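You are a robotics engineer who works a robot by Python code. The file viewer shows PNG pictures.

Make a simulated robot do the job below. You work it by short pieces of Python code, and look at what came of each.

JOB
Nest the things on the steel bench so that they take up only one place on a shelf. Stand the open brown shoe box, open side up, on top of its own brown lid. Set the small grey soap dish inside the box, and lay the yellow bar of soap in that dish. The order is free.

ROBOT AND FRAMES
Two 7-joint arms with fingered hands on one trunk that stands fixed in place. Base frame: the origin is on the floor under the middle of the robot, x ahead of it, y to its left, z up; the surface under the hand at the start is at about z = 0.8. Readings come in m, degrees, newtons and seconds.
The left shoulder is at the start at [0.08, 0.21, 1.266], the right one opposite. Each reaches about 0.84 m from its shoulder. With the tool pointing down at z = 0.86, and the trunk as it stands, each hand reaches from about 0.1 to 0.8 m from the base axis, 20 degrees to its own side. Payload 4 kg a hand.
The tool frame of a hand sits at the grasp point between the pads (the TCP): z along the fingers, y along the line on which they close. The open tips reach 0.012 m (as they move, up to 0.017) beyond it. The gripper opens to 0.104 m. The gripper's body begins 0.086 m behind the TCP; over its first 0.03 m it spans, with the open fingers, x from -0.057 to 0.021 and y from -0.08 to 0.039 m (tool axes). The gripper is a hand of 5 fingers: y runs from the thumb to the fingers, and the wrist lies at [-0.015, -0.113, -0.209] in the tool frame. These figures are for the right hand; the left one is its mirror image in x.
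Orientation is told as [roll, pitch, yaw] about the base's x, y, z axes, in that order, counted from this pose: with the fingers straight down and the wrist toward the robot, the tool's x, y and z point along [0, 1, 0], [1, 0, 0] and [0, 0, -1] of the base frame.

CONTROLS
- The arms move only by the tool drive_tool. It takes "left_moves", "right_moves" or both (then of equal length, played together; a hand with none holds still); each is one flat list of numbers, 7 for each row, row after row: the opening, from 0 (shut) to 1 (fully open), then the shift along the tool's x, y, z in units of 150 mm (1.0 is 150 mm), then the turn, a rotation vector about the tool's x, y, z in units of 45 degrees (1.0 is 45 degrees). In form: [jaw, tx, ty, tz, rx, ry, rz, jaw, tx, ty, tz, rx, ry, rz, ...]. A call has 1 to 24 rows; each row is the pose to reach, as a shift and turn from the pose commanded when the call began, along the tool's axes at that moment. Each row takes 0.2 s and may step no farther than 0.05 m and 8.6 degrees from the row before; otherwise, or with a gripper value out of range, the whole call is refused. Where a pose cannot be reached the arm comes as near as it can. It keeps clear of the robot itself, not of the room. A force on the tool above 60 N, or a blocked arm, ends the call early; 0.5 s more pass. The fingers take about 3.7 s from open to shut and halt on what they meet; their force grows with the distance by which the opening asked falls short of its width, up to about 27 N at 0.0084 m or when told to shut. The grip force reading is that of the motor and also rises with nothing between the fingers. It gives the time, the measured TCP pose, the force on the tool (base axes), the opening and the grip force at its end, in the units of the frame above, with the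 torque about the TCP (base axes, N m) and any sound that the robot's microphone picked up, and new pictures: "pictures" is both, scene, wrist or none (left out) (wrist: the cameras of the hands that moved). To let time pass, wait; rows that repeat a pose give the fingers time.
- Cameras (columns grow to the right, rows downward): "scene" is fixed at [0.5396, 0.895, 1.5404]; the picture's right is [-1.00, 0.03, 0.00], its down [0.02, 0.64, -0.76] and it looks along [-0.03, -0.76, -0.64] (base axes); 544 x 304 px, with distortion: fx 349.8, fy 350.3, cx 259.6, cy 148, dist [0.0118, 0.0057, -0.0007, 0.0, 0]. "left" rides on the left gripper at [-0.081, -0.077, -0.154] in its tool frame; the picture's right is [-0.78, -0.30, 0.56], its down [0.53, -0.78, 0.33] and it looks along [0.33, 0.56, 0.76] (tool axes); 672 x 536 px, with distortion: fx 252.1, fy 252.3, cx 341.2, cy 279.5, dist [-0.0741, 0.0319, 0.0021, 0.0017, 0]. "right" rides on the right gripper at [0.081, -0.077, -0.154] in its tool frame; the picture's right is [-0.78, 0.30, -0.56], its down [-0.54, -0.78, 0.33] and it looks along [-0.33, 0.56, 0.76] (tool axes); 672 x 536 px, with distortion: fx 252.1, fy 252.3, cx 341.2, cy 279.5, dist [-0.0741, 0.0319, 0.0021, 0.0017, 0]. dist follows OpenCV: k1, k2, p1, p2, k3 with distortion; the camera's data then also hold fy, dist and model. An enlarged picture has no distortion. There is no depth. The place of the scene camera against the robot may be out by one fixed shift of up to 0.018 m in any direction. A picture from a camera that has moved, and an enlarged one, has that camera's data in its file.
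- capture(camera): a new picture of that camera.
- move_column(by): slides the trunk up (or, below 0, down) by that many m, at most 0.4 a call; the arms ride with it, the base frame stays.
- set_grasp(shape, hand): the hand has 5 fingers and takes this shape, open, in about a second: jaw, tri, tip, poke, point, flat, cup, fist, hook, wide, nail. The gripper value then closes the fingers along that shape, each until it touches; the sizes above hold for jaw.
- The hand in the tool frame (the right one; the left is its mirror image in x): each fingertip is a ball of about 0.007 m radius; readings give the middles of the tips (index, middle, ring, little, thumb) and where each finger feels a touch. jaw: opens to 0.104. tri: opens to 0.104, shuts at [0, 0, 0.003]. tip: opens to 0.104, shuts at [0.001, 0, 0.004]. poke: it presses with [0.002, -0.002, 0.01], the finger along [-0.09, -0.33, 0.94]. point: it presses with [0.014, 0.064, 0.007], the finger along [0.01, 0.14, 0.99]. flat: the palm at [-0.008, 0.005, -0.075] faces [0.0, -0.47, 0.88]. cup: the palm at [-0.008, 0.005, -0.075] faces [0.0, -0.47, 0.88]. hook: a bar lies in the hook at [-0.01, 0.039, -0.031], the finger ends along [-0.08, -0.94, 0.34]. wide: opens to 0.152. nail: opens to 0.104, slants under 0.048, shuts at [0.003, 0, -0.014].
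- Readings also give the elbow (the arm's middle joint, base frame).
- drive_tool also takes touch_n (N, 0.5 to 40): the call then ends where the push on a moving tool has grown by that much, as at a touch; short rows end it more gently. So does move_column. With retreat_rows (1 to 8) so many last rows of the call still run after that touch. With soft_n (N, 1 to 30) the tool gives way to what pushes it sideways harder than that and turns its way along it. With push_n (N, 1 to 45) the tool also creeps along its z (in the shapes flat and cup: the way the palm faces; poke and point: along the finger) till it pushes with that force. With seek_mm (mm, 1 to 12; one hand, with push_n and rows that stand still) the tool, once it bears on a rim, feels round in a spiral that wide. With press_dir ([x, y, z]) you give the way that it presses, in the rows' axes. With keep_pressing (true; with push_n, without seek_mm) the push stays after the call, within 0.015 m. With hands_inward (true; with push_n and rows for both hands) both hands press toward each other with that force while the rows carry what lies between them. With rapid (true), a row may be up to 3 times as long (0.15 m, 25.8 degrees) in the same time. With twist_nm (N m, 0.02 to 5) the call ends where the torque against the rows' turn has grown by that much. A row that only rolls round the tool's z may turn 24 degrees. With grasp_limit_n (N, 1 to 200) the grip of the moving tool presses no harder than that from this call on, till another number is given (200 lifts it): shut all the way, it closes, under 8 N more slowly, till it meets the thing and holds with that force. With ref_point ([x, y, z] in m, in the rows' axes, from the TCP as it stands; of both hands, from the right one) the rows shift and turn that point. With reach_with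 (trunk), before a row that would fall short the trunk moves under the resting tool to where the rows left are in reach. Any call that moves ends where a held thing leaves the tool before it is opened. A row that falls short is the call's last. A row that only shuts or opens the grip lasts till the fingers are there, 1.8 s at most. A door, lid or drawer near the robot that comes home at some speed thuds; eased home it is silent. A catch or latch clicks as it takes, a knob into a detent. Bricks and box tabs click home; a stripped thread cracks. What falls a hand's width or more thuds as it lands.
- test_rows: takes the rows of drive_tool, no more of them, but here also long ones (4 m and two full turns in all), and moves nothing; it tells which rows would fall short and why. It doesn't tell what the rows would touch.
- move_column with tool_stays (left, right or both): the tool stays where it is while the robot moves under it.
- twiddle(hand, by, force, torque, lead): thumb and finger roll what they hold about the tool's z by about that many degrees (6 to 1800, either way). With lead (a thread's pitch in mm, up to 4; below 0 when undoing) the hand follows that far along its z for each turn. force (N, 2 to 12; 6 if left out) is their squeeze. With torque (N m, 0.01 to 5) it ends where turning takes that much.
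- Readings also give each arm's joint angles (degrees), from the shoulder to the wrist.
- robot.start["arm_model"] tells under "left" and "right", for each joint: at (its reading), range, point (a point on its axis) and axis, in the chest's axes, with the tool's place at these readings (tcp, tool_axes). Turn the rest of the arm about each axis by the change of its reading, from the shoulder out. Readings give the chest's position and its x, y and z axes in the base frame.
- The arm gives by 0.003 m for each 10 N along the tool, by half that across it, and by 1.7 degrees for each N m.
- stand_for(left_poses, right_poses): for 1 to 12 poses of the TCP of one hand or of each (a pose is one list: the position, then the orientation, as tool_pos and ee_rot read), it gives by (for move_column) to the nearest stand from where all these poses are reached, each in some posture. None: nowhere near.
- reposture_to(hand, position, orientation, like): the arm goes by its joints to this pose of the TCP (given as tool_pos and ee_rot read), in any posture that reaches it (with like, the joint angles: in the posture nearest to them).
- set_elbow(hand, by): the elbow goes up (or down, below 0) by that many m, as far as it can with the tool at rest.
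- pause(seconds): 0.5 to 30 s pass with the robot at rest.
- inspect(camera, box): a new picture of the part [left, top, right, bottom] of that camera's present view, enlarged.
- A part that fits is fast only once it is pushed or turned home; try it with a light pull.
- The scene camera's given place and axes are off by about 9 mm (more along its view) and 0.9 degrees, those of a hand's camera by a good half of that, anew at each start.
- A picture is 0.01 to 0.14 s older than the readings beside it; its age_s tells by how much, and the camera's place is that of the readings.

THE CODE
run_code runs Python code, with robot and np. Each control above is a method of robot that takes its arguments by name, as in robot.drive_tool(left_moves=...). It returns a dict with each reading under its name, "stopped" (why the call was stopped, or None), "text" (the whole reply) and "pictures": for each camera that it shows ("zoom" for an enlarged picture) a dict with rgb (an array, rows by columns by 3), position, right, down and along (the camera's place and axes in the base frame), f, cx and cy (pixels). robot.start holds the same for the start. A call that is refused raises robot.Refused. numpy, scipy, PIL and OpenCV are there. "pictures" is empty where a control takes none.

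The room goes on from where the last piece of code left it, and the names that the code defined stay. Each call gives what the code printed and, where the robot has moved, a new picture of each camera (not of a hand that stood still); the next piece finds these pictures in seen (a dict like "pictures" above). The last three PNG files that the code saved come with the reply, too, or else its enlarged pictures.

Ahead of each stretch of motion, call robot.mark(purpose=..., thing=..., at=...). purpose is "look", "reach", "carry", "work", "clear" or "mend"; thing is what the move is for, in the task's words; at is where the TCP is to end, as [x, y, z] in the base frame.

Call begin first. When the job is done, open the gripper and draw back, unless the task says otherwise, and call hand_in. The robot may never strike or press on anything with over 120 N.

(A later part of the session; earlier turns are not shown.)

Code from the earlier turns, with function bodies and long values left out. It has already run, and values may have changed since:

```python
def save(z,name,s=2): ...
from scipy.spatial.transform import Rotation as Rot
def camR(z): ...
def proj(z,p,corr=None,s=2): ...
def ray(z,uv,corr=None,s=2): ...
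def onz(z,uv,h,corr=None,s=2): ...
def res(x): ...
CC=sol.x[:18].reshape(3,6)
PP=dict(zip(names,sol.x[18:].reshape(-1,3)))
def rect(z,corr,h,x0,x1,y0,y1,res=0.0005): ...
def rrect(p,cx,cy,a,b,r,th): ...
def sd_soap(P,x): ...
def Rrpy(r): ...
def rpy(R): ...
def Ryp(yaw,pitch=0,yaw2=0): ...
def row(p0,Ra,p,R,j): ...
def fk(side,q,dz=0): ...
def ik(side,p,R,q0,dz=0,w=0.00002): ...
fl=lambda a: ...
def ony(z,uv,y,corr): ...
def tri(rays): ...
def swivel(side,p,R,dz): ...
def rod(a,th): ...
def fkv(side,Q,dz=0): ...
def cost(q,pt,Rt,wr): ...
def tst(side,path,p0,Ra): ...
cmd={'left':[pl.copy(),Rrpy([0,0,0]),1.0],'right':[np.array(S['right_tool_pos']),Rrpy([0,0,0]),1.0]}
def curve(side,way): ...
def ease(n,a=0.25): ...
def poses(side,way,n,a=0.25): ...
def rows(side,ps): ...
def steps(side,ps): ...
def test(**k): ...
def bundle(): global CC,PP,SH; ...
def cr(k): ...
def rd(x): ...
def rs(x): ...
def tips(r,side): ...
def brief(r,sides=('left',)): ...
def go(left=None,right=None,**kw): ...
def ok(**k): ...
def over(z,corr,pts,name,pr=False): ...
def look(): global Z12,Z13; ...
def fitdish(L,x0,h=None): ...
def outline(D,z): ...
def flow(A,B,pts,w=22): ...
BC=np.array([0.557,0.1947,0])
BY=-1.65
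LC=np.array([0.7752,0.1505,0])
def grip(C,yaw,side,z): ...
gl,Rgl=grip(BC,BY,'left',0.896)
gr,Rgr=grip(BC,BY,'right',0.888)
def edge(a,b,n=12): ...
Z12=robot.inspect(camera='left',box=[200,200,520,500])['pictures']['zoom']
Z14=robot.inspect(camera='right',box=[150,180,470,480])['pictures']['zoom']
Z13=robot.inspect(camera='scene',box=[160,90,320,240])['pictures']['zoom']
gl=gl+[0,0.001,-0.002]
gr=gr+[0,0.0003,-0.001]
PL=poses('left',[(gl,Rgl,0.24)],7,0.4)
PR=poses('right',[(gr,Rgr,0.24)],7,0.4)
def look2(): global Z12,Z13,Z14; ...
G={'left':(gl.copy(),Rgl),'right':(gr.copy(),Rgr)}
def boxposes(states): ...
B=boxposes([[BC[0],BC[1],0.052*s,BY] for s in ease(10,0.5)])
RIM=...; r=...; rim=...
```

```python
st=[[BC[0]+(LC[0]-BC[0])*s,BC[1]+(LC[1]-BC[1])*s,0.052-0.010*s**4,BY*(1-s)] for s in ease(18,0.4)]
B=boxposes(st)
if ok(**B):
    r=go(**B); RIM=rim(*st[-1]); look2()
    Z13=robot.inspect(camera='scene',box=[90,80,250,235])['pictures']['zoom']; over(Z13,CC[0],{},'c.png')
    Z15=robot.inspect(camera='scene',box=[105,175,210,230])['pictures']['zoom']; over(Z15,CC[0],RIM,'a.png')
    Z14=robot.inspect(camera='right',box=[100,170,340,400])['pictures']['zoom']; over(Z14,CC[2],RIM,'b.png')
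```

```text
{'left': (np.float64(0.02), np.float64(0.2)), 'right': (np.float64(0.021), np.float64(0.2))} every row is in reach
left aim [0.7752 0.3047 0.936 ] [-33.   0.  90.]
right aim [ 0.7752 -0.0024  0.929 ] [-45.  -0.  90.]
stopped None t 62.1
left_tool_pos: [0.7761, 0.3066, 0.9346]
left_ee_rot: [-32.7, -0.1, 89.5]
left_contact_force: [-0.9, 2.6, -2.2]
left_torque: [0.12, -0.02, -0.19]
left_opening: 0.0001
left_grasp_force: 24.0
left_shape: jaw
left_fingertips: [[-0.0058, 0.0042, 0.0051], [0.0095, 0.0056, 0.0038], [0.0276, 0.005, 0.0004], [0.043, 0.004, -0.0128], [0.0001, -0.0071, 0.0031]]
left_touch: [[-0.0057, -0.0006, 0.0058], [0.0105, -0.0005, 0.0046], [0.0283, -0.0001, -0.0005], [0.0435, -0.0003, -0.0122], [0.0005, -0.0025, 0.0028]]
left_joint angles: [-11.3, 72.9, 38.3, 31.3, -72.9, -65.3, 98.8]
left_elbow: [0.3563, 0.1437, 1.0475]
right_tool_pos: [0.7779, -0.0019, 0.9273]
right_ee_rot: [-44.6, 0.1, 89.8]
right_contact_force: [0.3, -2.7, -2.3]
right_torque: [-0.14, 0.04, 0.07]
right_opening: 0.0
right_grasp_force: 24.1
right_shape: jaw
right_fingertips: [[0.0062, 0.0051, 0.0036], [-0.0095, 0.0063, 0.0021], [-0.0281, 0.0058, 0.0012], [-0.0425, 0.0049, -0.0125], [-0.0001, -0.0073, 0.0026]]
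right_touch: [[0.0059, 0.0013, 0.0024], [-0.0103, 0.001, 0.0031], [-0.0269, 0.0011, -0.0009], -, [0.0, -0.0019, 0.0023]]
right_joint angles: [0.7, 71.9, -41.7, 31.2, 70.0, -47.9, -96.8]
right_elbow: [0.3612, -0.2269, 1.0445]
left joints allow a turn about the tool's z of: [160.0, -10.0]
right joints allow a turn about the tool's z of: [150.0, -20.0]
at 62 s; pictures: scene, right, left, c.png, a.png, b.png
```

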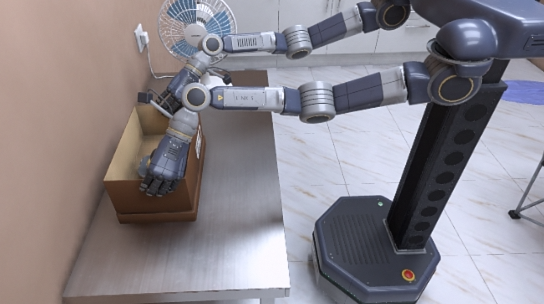

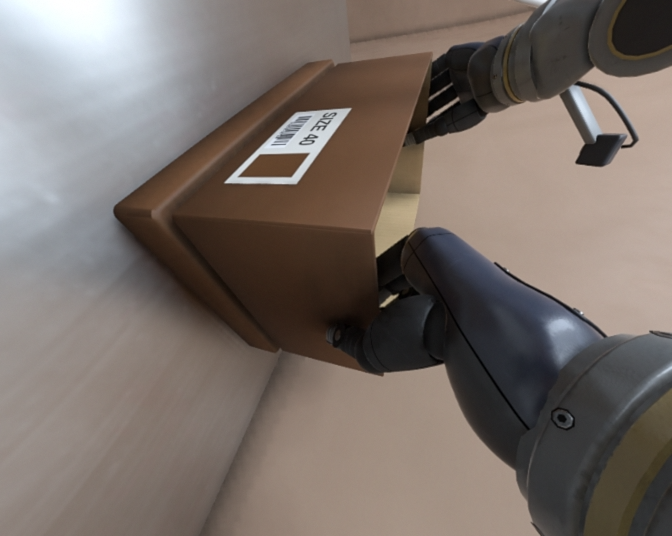

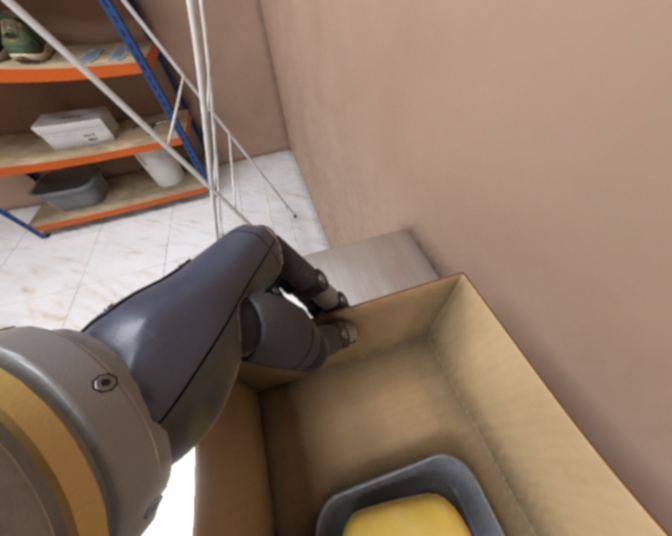

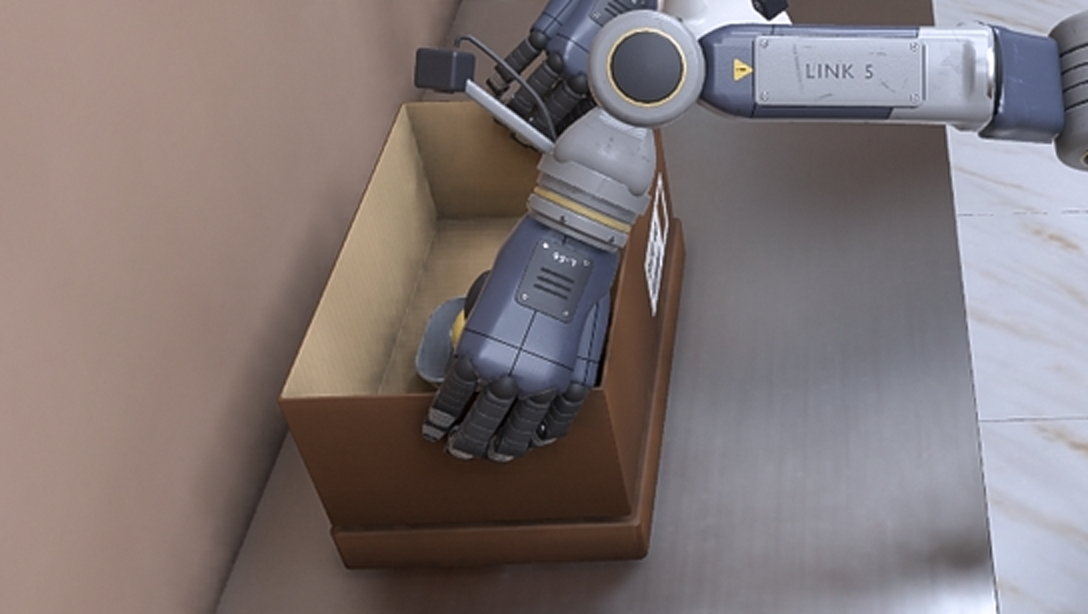

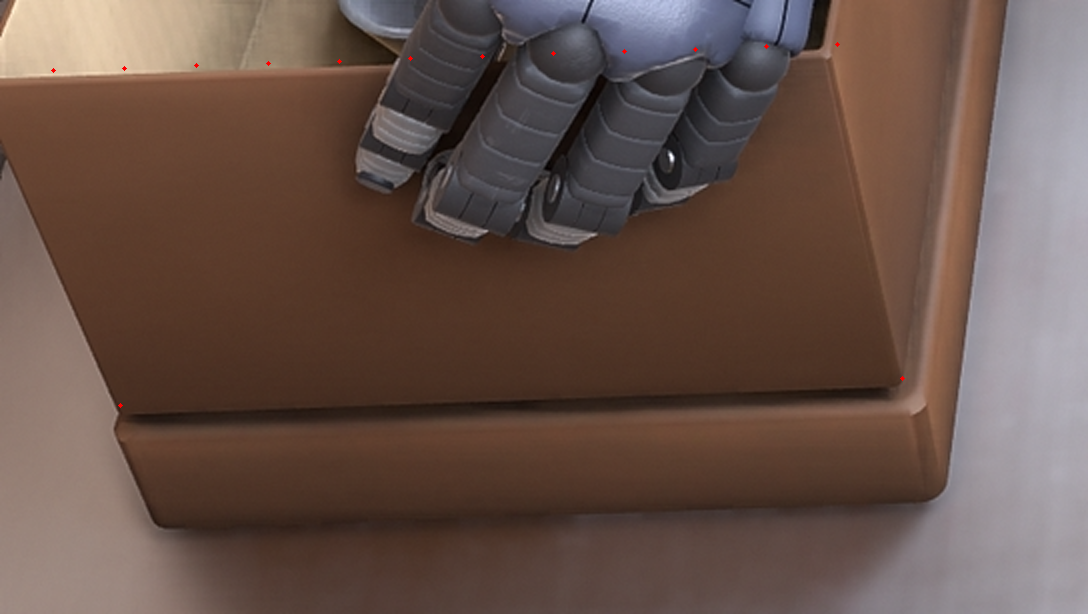

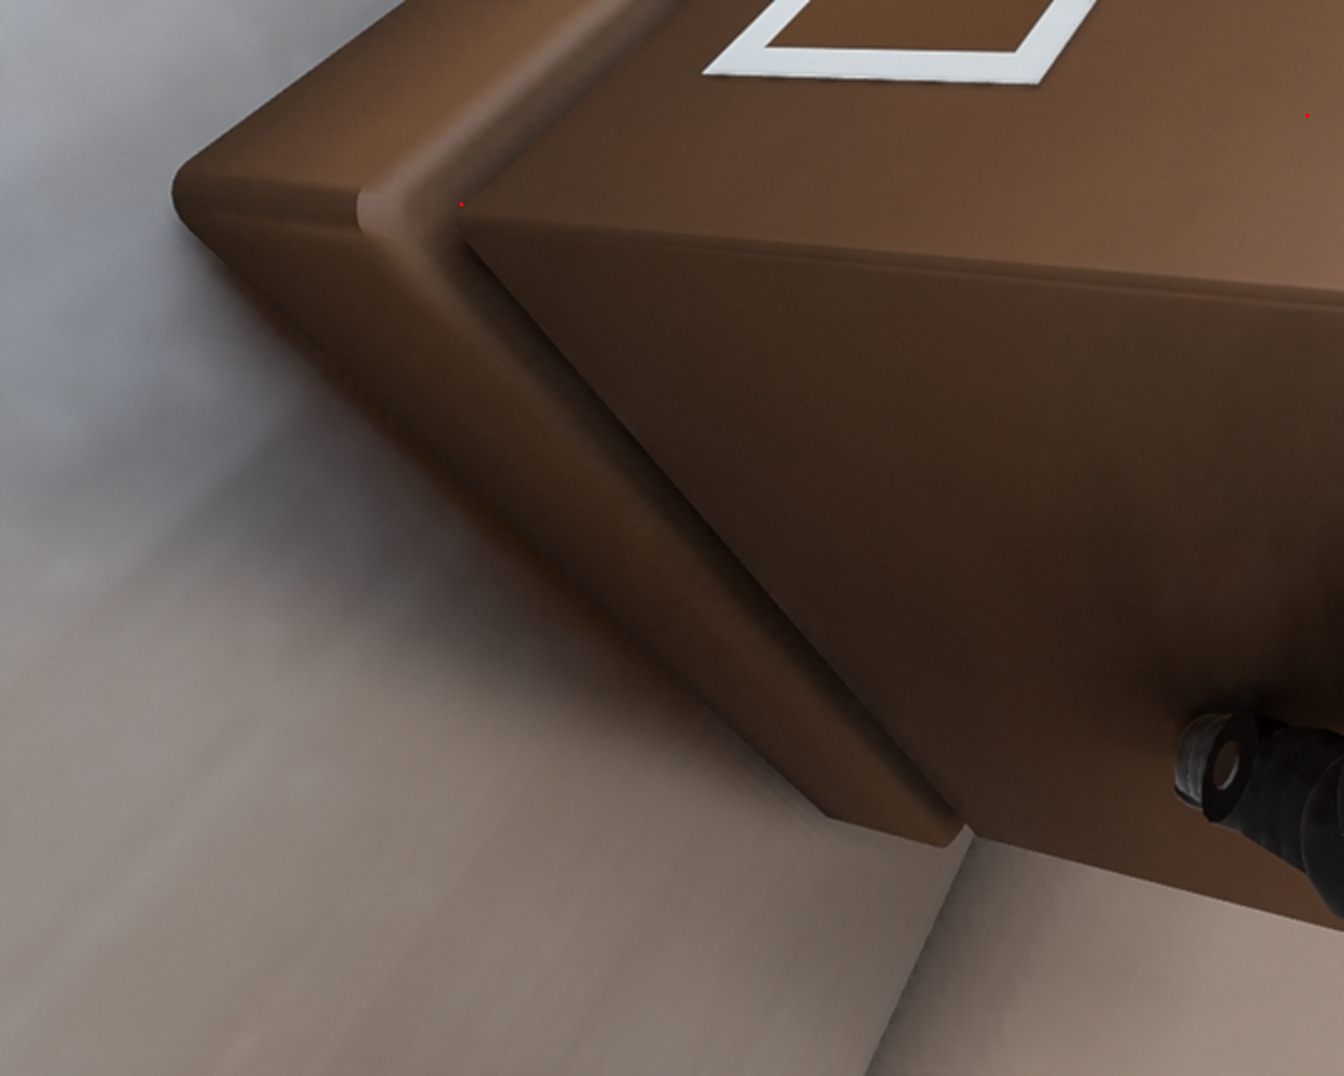

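```python
for n,u,h in(('boxB',(122,415),0.840),('boxA',(903,387),0.840),('lid1',(158,528),0.80),('lid4',(943,501),0.80)): print(n,onz(Z15,u,h,CC[0]))
for n,u,h in(('boxD',(445,215),0.840),('boxC',(974,835),0.840),('lid3',(160,188),0.80),('lid2',(829,817),0.80)): print(n,onz(Z14,u,h,CC[2]))
```

```text
boxB [0.8697 0.3073 0.84  ]
boxA [0.6807 0.3066 0.84  ]
lid1 [0.8706 0.3105 0.8   ]
lid4 [0.6755 0.3103 0.8   ]
boxD [ 0.6818 -0.0047  0.84  ]
boxC [ 0.8705 -0.0063  0.84  ]
lid3 [ 0.6767 -0.0098  0.8   ]
lid2 [ 0.8693 -0.0116  0.8   ]
at 62 s; pictures: none, as the robot has not moved
```

```python
st=[[LC[0]-0.0018*a,LC[1]-0.0007*a,z,0.15*a] for a,z in((0.5,0.041),(1,0.039),(1,0.037),(1,0.0355),(1,0.034),(1,0.033),(1,0.032))]
B=boxposes(st)
r=go(**B,touch_n=4)
Z15=robot.inspect(camera='scene',box=[105,175,210,230])['pictures']['zoom']; over(Z15,CC[0],{},'a.png')
Z14=robot.inspect(camera='right',box=[100,170,340,400])['pictures']['zoom']; over(Z14,CC[2],{},'b.png')
```

```text
left aim [0.773 0.304 0.926] [-33.    -0.    90.15]
right aim [ 0.7738 -0.0031  0.919 ] [-45.    -0.    90.15]
stopped stopped in row 7 (right hand): the force on the tool changed by as much as was asked; the commanded pose now lies on the row's line, as far along as the tool got t 64.1
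left_tool_pos: [0.774, 0.3052, 0.9293]
left_ee_rot: [-33.0, -0.3, 89.4]
left_contact_force: [-0.1, 2.6, -0.2]
left_torque: [0.09, 0.0, -0.19]
left_opening: 0.0001
left_grasp_force: 24.1
left_shape: jaw
left_fingertips: [[-0.0054, 0.0056, 0.0048], [0.0095, 0.0056, 0.0038], [0.0276, 0.005, 0.0004], [0.043, 0.004, -0.0128], [0.0001, -0.0071, 0.0031]]
left_touch: [[-0.0067, 0.0002, 0.0049], [0.0098, 0.0, 0.0038], [0.0285, 0.0005, -0.0009], [0.0432, -0.0001, -0.0126], [-0.0004, -0.0026, 0.0028]]
left_joint angles: [-11.8, 71.6, 38.1, 32.7, -72.5, -64.8, 98.7]
left_elbow: [0.3499, 0.1414, 1.0403]
right_tool_pos: [0.7745, -0.004, 0.9212]
right_ee_rot: [-44.7, 0.2, 90.1]
right_contact_force: [1.8, -2.9, -0.2]
right_torque: [-0.1, 0.03, 0.08]
right_opening: 0.0
right_grasp_force: 24.0
right_shape: jaw
right_fingertips: [[0.0056, 0.0063, 0.0031], [-0.0095, 0.0063, 0.0021], [-0.0281, 0.0058, 0.0012], [-0.0425, 0.0049, -0.0125], [0.0, -0.0069, 0.0029]]
right_touch: [[0.0046, 0.0012, 0.0025], [-0.0098, 0.0007, 0.0028], [-0.0261, 0.0008, -0.0006], -, [-0.0002, -0.0025, 0.0036]]
right_joint angles: [1.0, 71.0, -41.6, 32.0, 69.7, -47.7, -97.1]
right_elbow: [0.359, -0.2251, 1.0391]
left joints allow a turn about the tool's z of: [160.0, -20.0]
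right joints allow a turn about the tool's z of: [80.0, -20.0]
stopped in row 7 (right hand): the force on the tool changed by as much as was asked; the commanded pose now lies on the row's line, as far along as the tool got
at 64 s; pictures: scene, right, left, a.png, b.png
```

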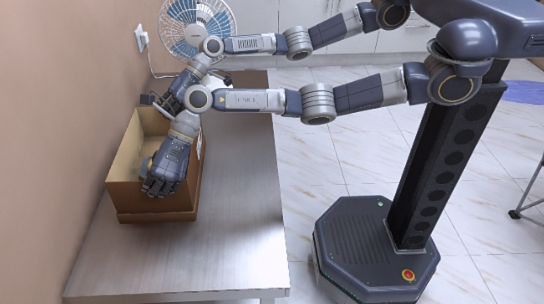

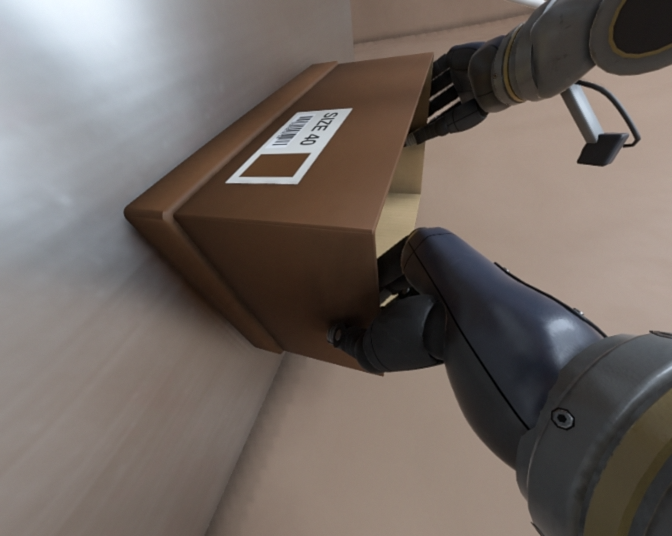

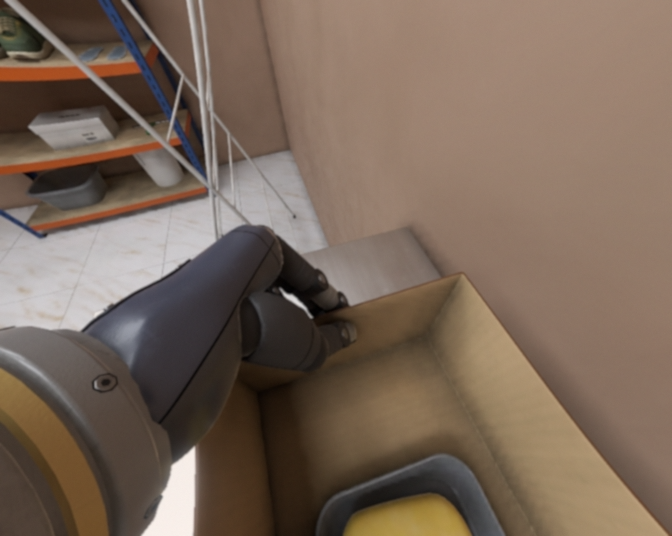

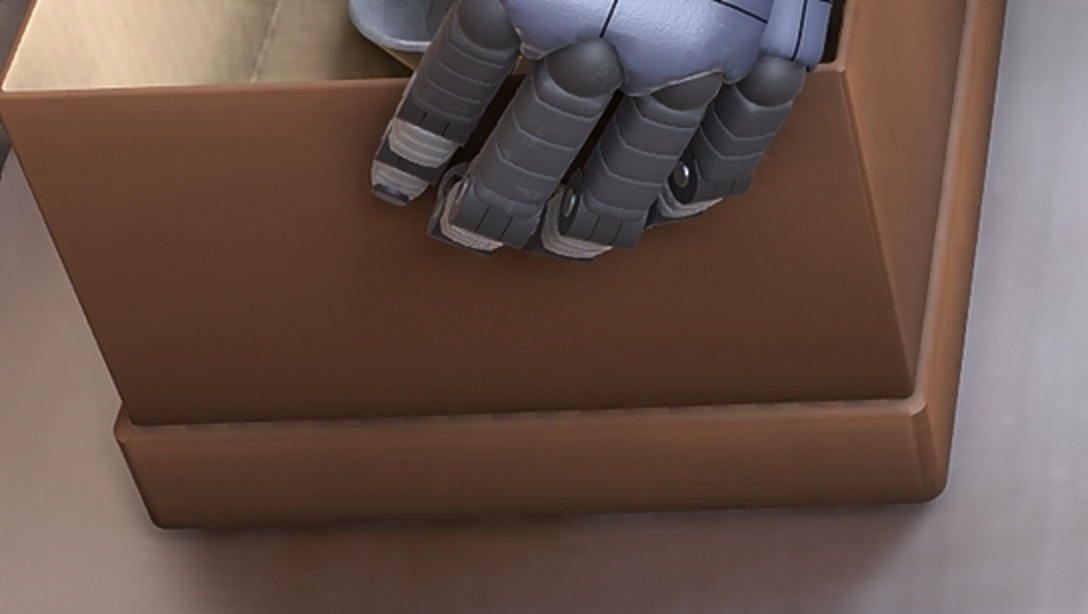

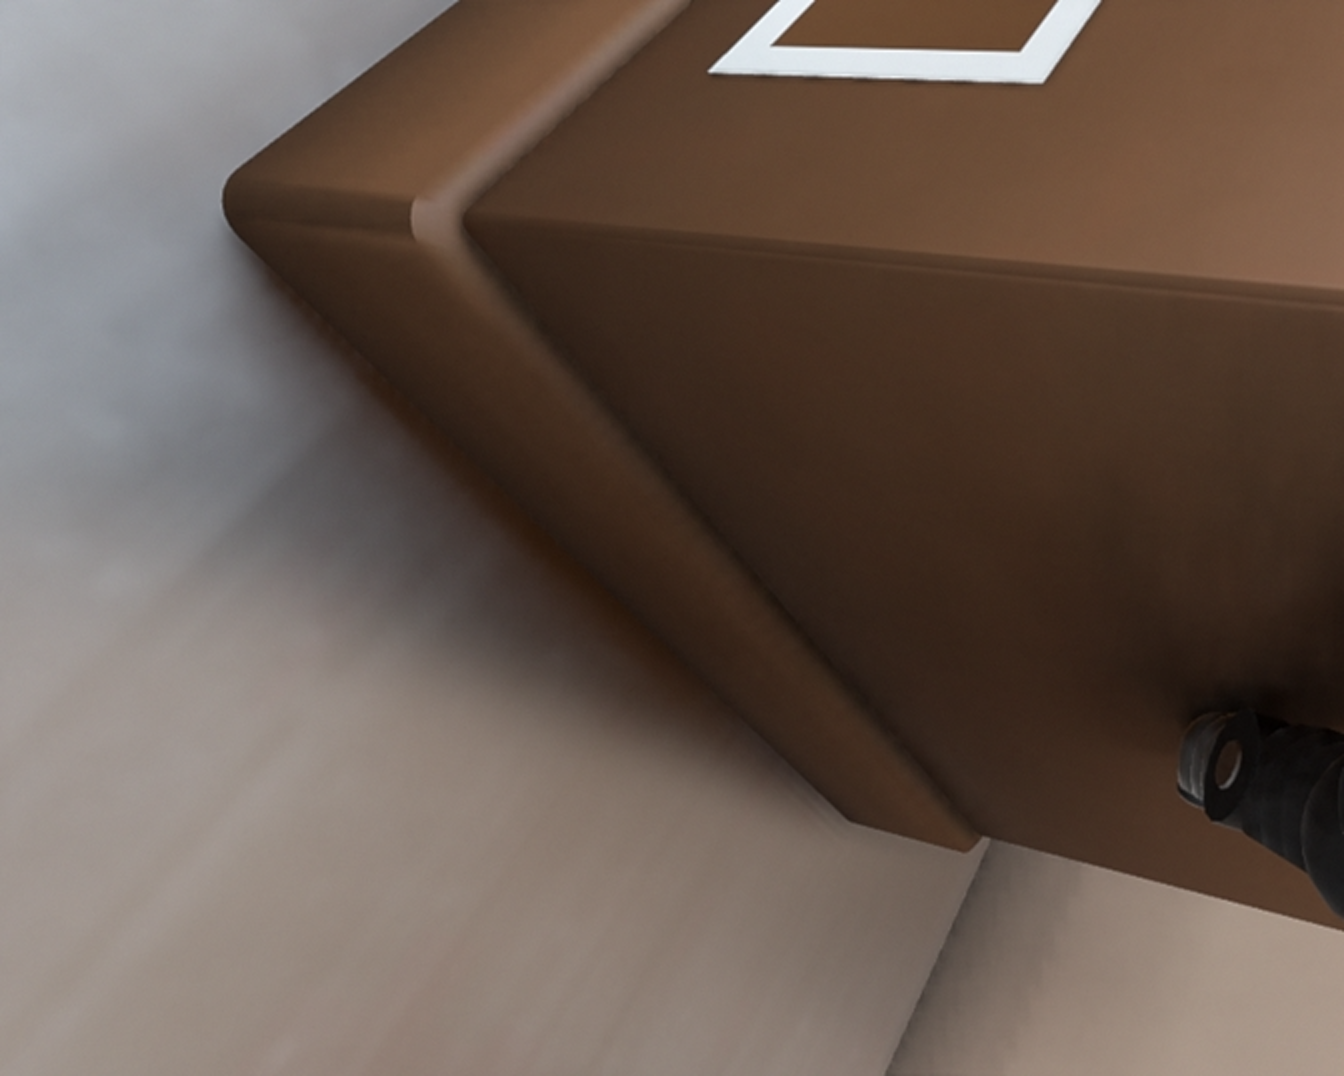

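```python
robot.mark(purpose='clear',thing='open brown shoe box',at=fl(cmd['left'][0]+[-0.17,0,0.12]))
r=go(**{s_:[(cmd[s_][0],cmd[s_][1],0.3)] for s_ in cmd})
if not r['stopped'] and 'left_touch' not in r and 'right_touch' not in r and min(r['left_opening'],r['right_opening'])>0.02:
    B={s_:poses(s_,[(cmd[s_][0]+[-0.012,0,0.05],cmd[s_][1],0.42),(cmd[s_][0]+[-0.06,0,0.098],cmd[s_][1],0.6),(cmd[s_][0]+[-0.17,0,0.12],cmd[s_][1],0.85)],13,0.3) for s_ in cmd}
    if ok(**B): r=go(**B)
Z13=robot.inspect(camera='scene',box=[90,90,230,230])['pictures']['zoom']; over(Z13,CC[0],{},'a.png')
Z12=robot.inspect(camera='left',box=[380,270,672,536])['pictures']['zoom']; over(Z12,CC[1],{},'b.png')
```

```text
left aim [0.774  0.3052 0.9293] [-33.   -0.3  89.4]
right aim [ 0.7745 -0.004   0.9212] [-44.7   0.2  90.1]
stopped None t 66.2
left_tool_pos: [0.7735, 0.3055, 0.9304]
left_ee_rot: [-32.9, 0.3, 89.9]
left_contact_force: [0.3, -0.3, 0.6]
left_mean force: [-0.07, 0.91, -0.17]
left_torque: [0.0, -0.01, 0.01]
left_opening: 0.0305
left_grasp_force: 0.1
left_shape: jaw
left_fingertips: [[-0.0063, 0.0233, 0.0033], [0.0111, 0.0235, 0.0038], [0.0266, 0.0233, -0.0004], [0.0418, 0.0249, -0.012], [-0.0004, -0.0241, 0.0029]]
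left_joint angles: [-11.8, 71.9, 38.2, 32.3, -72.5, -65.3, 99.4]
left_elbow: [0.3532, 0.1402, 1.043]
right_tool_pos: [0.774, -0.0037, 0.9208]
right_ee_rot: [-44.8, 0.0, 90.0]
right_contact_force: [-0.2, 0.5, -0.1]
right_mean force: [0.19, -0.45, -0.25]
right_torque: [-0.02, 0.02, 0.02]
right_opening: 0.0286
right_grasp_force: 0.0
right_shape: jaw
right_fingertips: [[0.0064, 0.0226, 0.0045], [-0.011, 0.023, 0.0034], [-0.0271, 0.0231, 0.0005], [-0.0436, 0.0249, -0.0118], [0.0, -0.0242, 0.0036]]
right_joint angles: [1.1, 70.8, -41.6, 32.2, 69.6, -47.5, -96.8]
right_elbow: [0.3601, -0.2306, 1.0358]
left joints allow a turn about the tool's z of: [160.0, -20.0]
right joints allow a turn about the tool's z of: [80.0, -20.0]
{'left': (np.float64(0.026), np.float64(0.0)), 'right': (np.float64(0.026), np.float64(0.0))} every row is in reach
left aim [0.604  0.3052 1.0493] [-33.   -0.3  89.4]
right aim [ 0.6045 -0.004   1.0412] [-44.7   0.2  90.1]
stopped None t 69.2
left_tool_pos: [0.6028, 0.3042, 1.0479]
left_ee_rot: [-32.9, 0.3, 89.9]
left_contact_force: [-0.4, 0.7, 0.6]
left_torque: [-0.01, 0.0, 0.02]
left_opening: 0.0905
left_grasp_force: 0.1
left_shape: jaw
left_fingertips: [[-0.0063, 0.0512, 0.0039], [0.0107, 0.0513, 0.0037], [0.0278, 0.0512, 0.0005], [0.0436, 0.0516, -0.0164], [0.0006, -0.0526, 0.0034]]
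left_joint angles: [-29.9, 63.7, 39.6, 89.3, -68.4, -87.8, 63.8]
left_elbow: [0.3, 0.0683, 1.003]
right_tool_pos: [0.6037, -0.0051, 1.0411]
right_ee_rot: [-44.8, 0.0, 89.9]
right_contact_force: [0.2, 1.0, -0.4]
right_torque: [-0.01, -0.02, -0.01]
right_opening: 0.0918
right_grasp_force: 0.1
right_shape: jaw
right_fingertips: [[0.0058, 0.0517, 0.0054], [-0.0104, 0.0513, 0.0044], [-0.0276, 0.0516, -0.0006], [-0.0439, 0.0508, -0.0164], [-0.0003, -0.0523, 0.0034]]
right_joint angles: [18.2, 64.7, -47.6, 89.8, 54.2, -71.9, -56.0]
right_elbow: [0.3286, -0.3079, 1.0119]
left joints allow a turn about the tool's z of: [280.0, -120.0]
right joints allow a turn about the tool's z of: [120.0, -150.0]
at 69 s; pictures: scene, right, left, a.png, b.png
```

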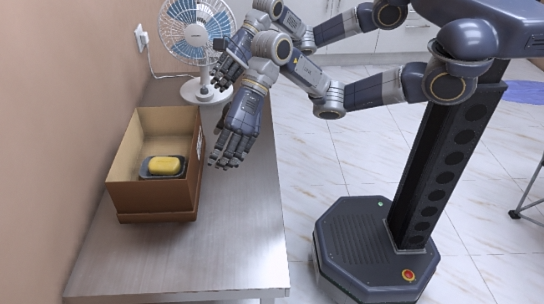

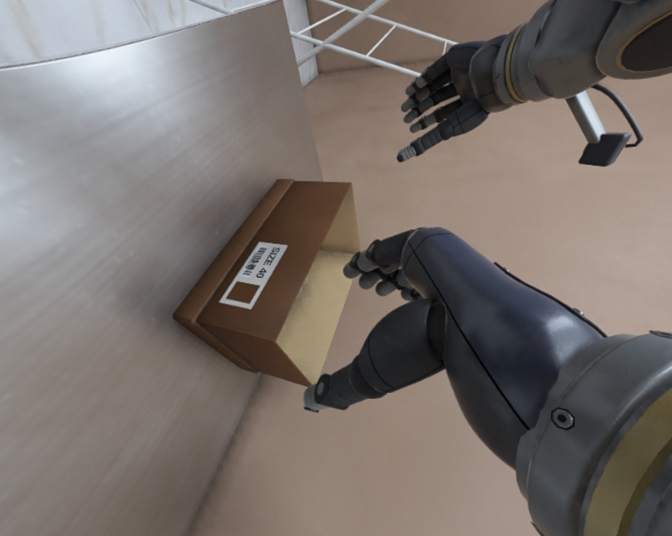

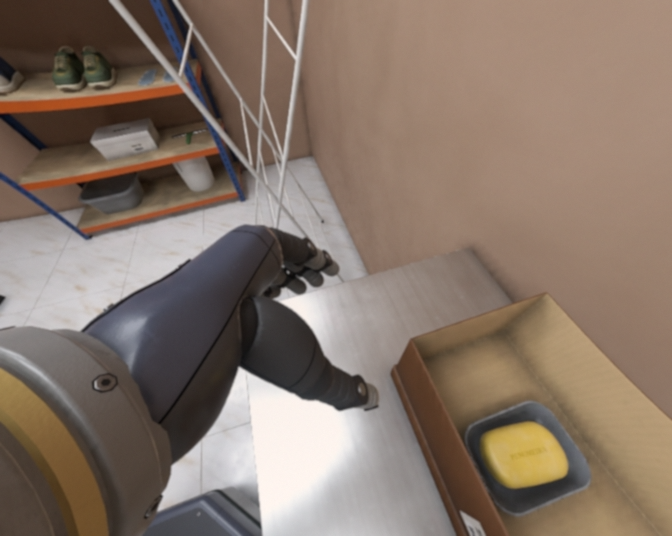

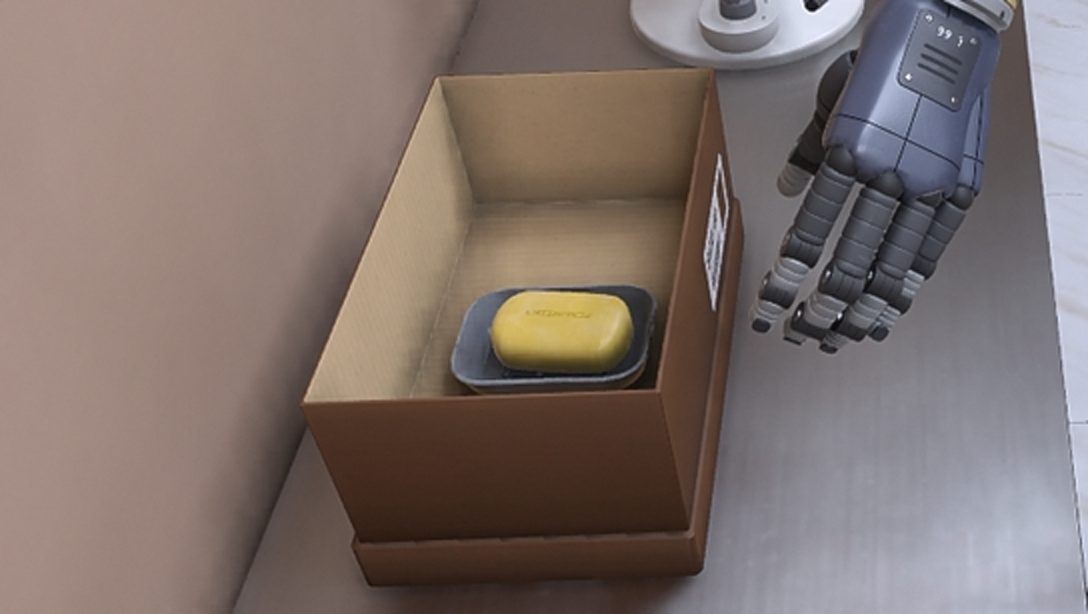

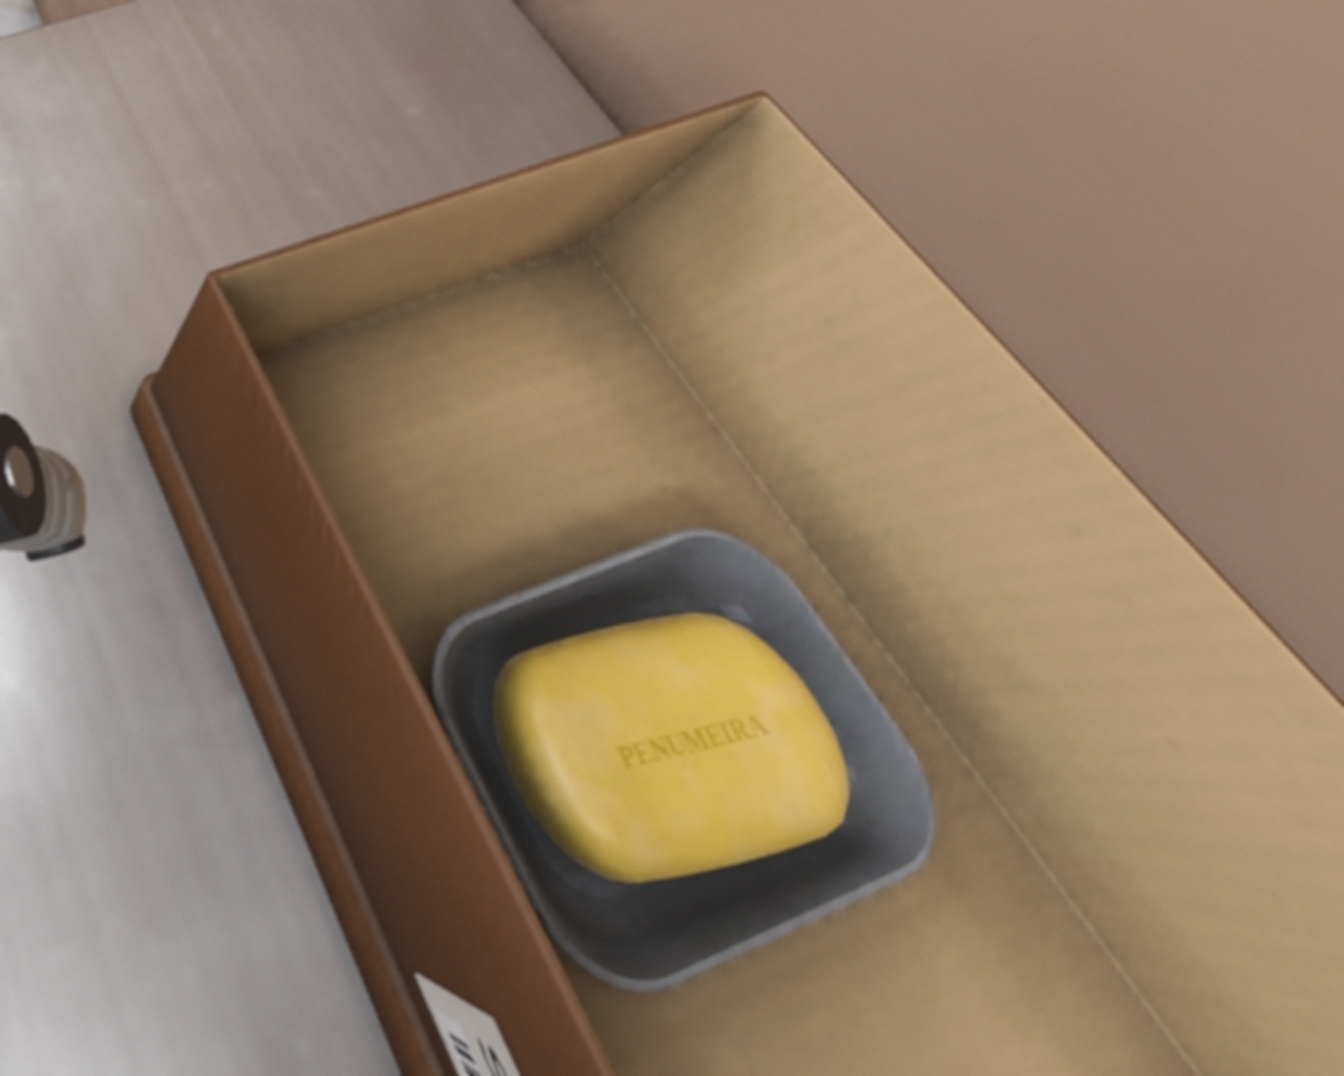

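Request:
hand_in()

```text
Handed in.
```

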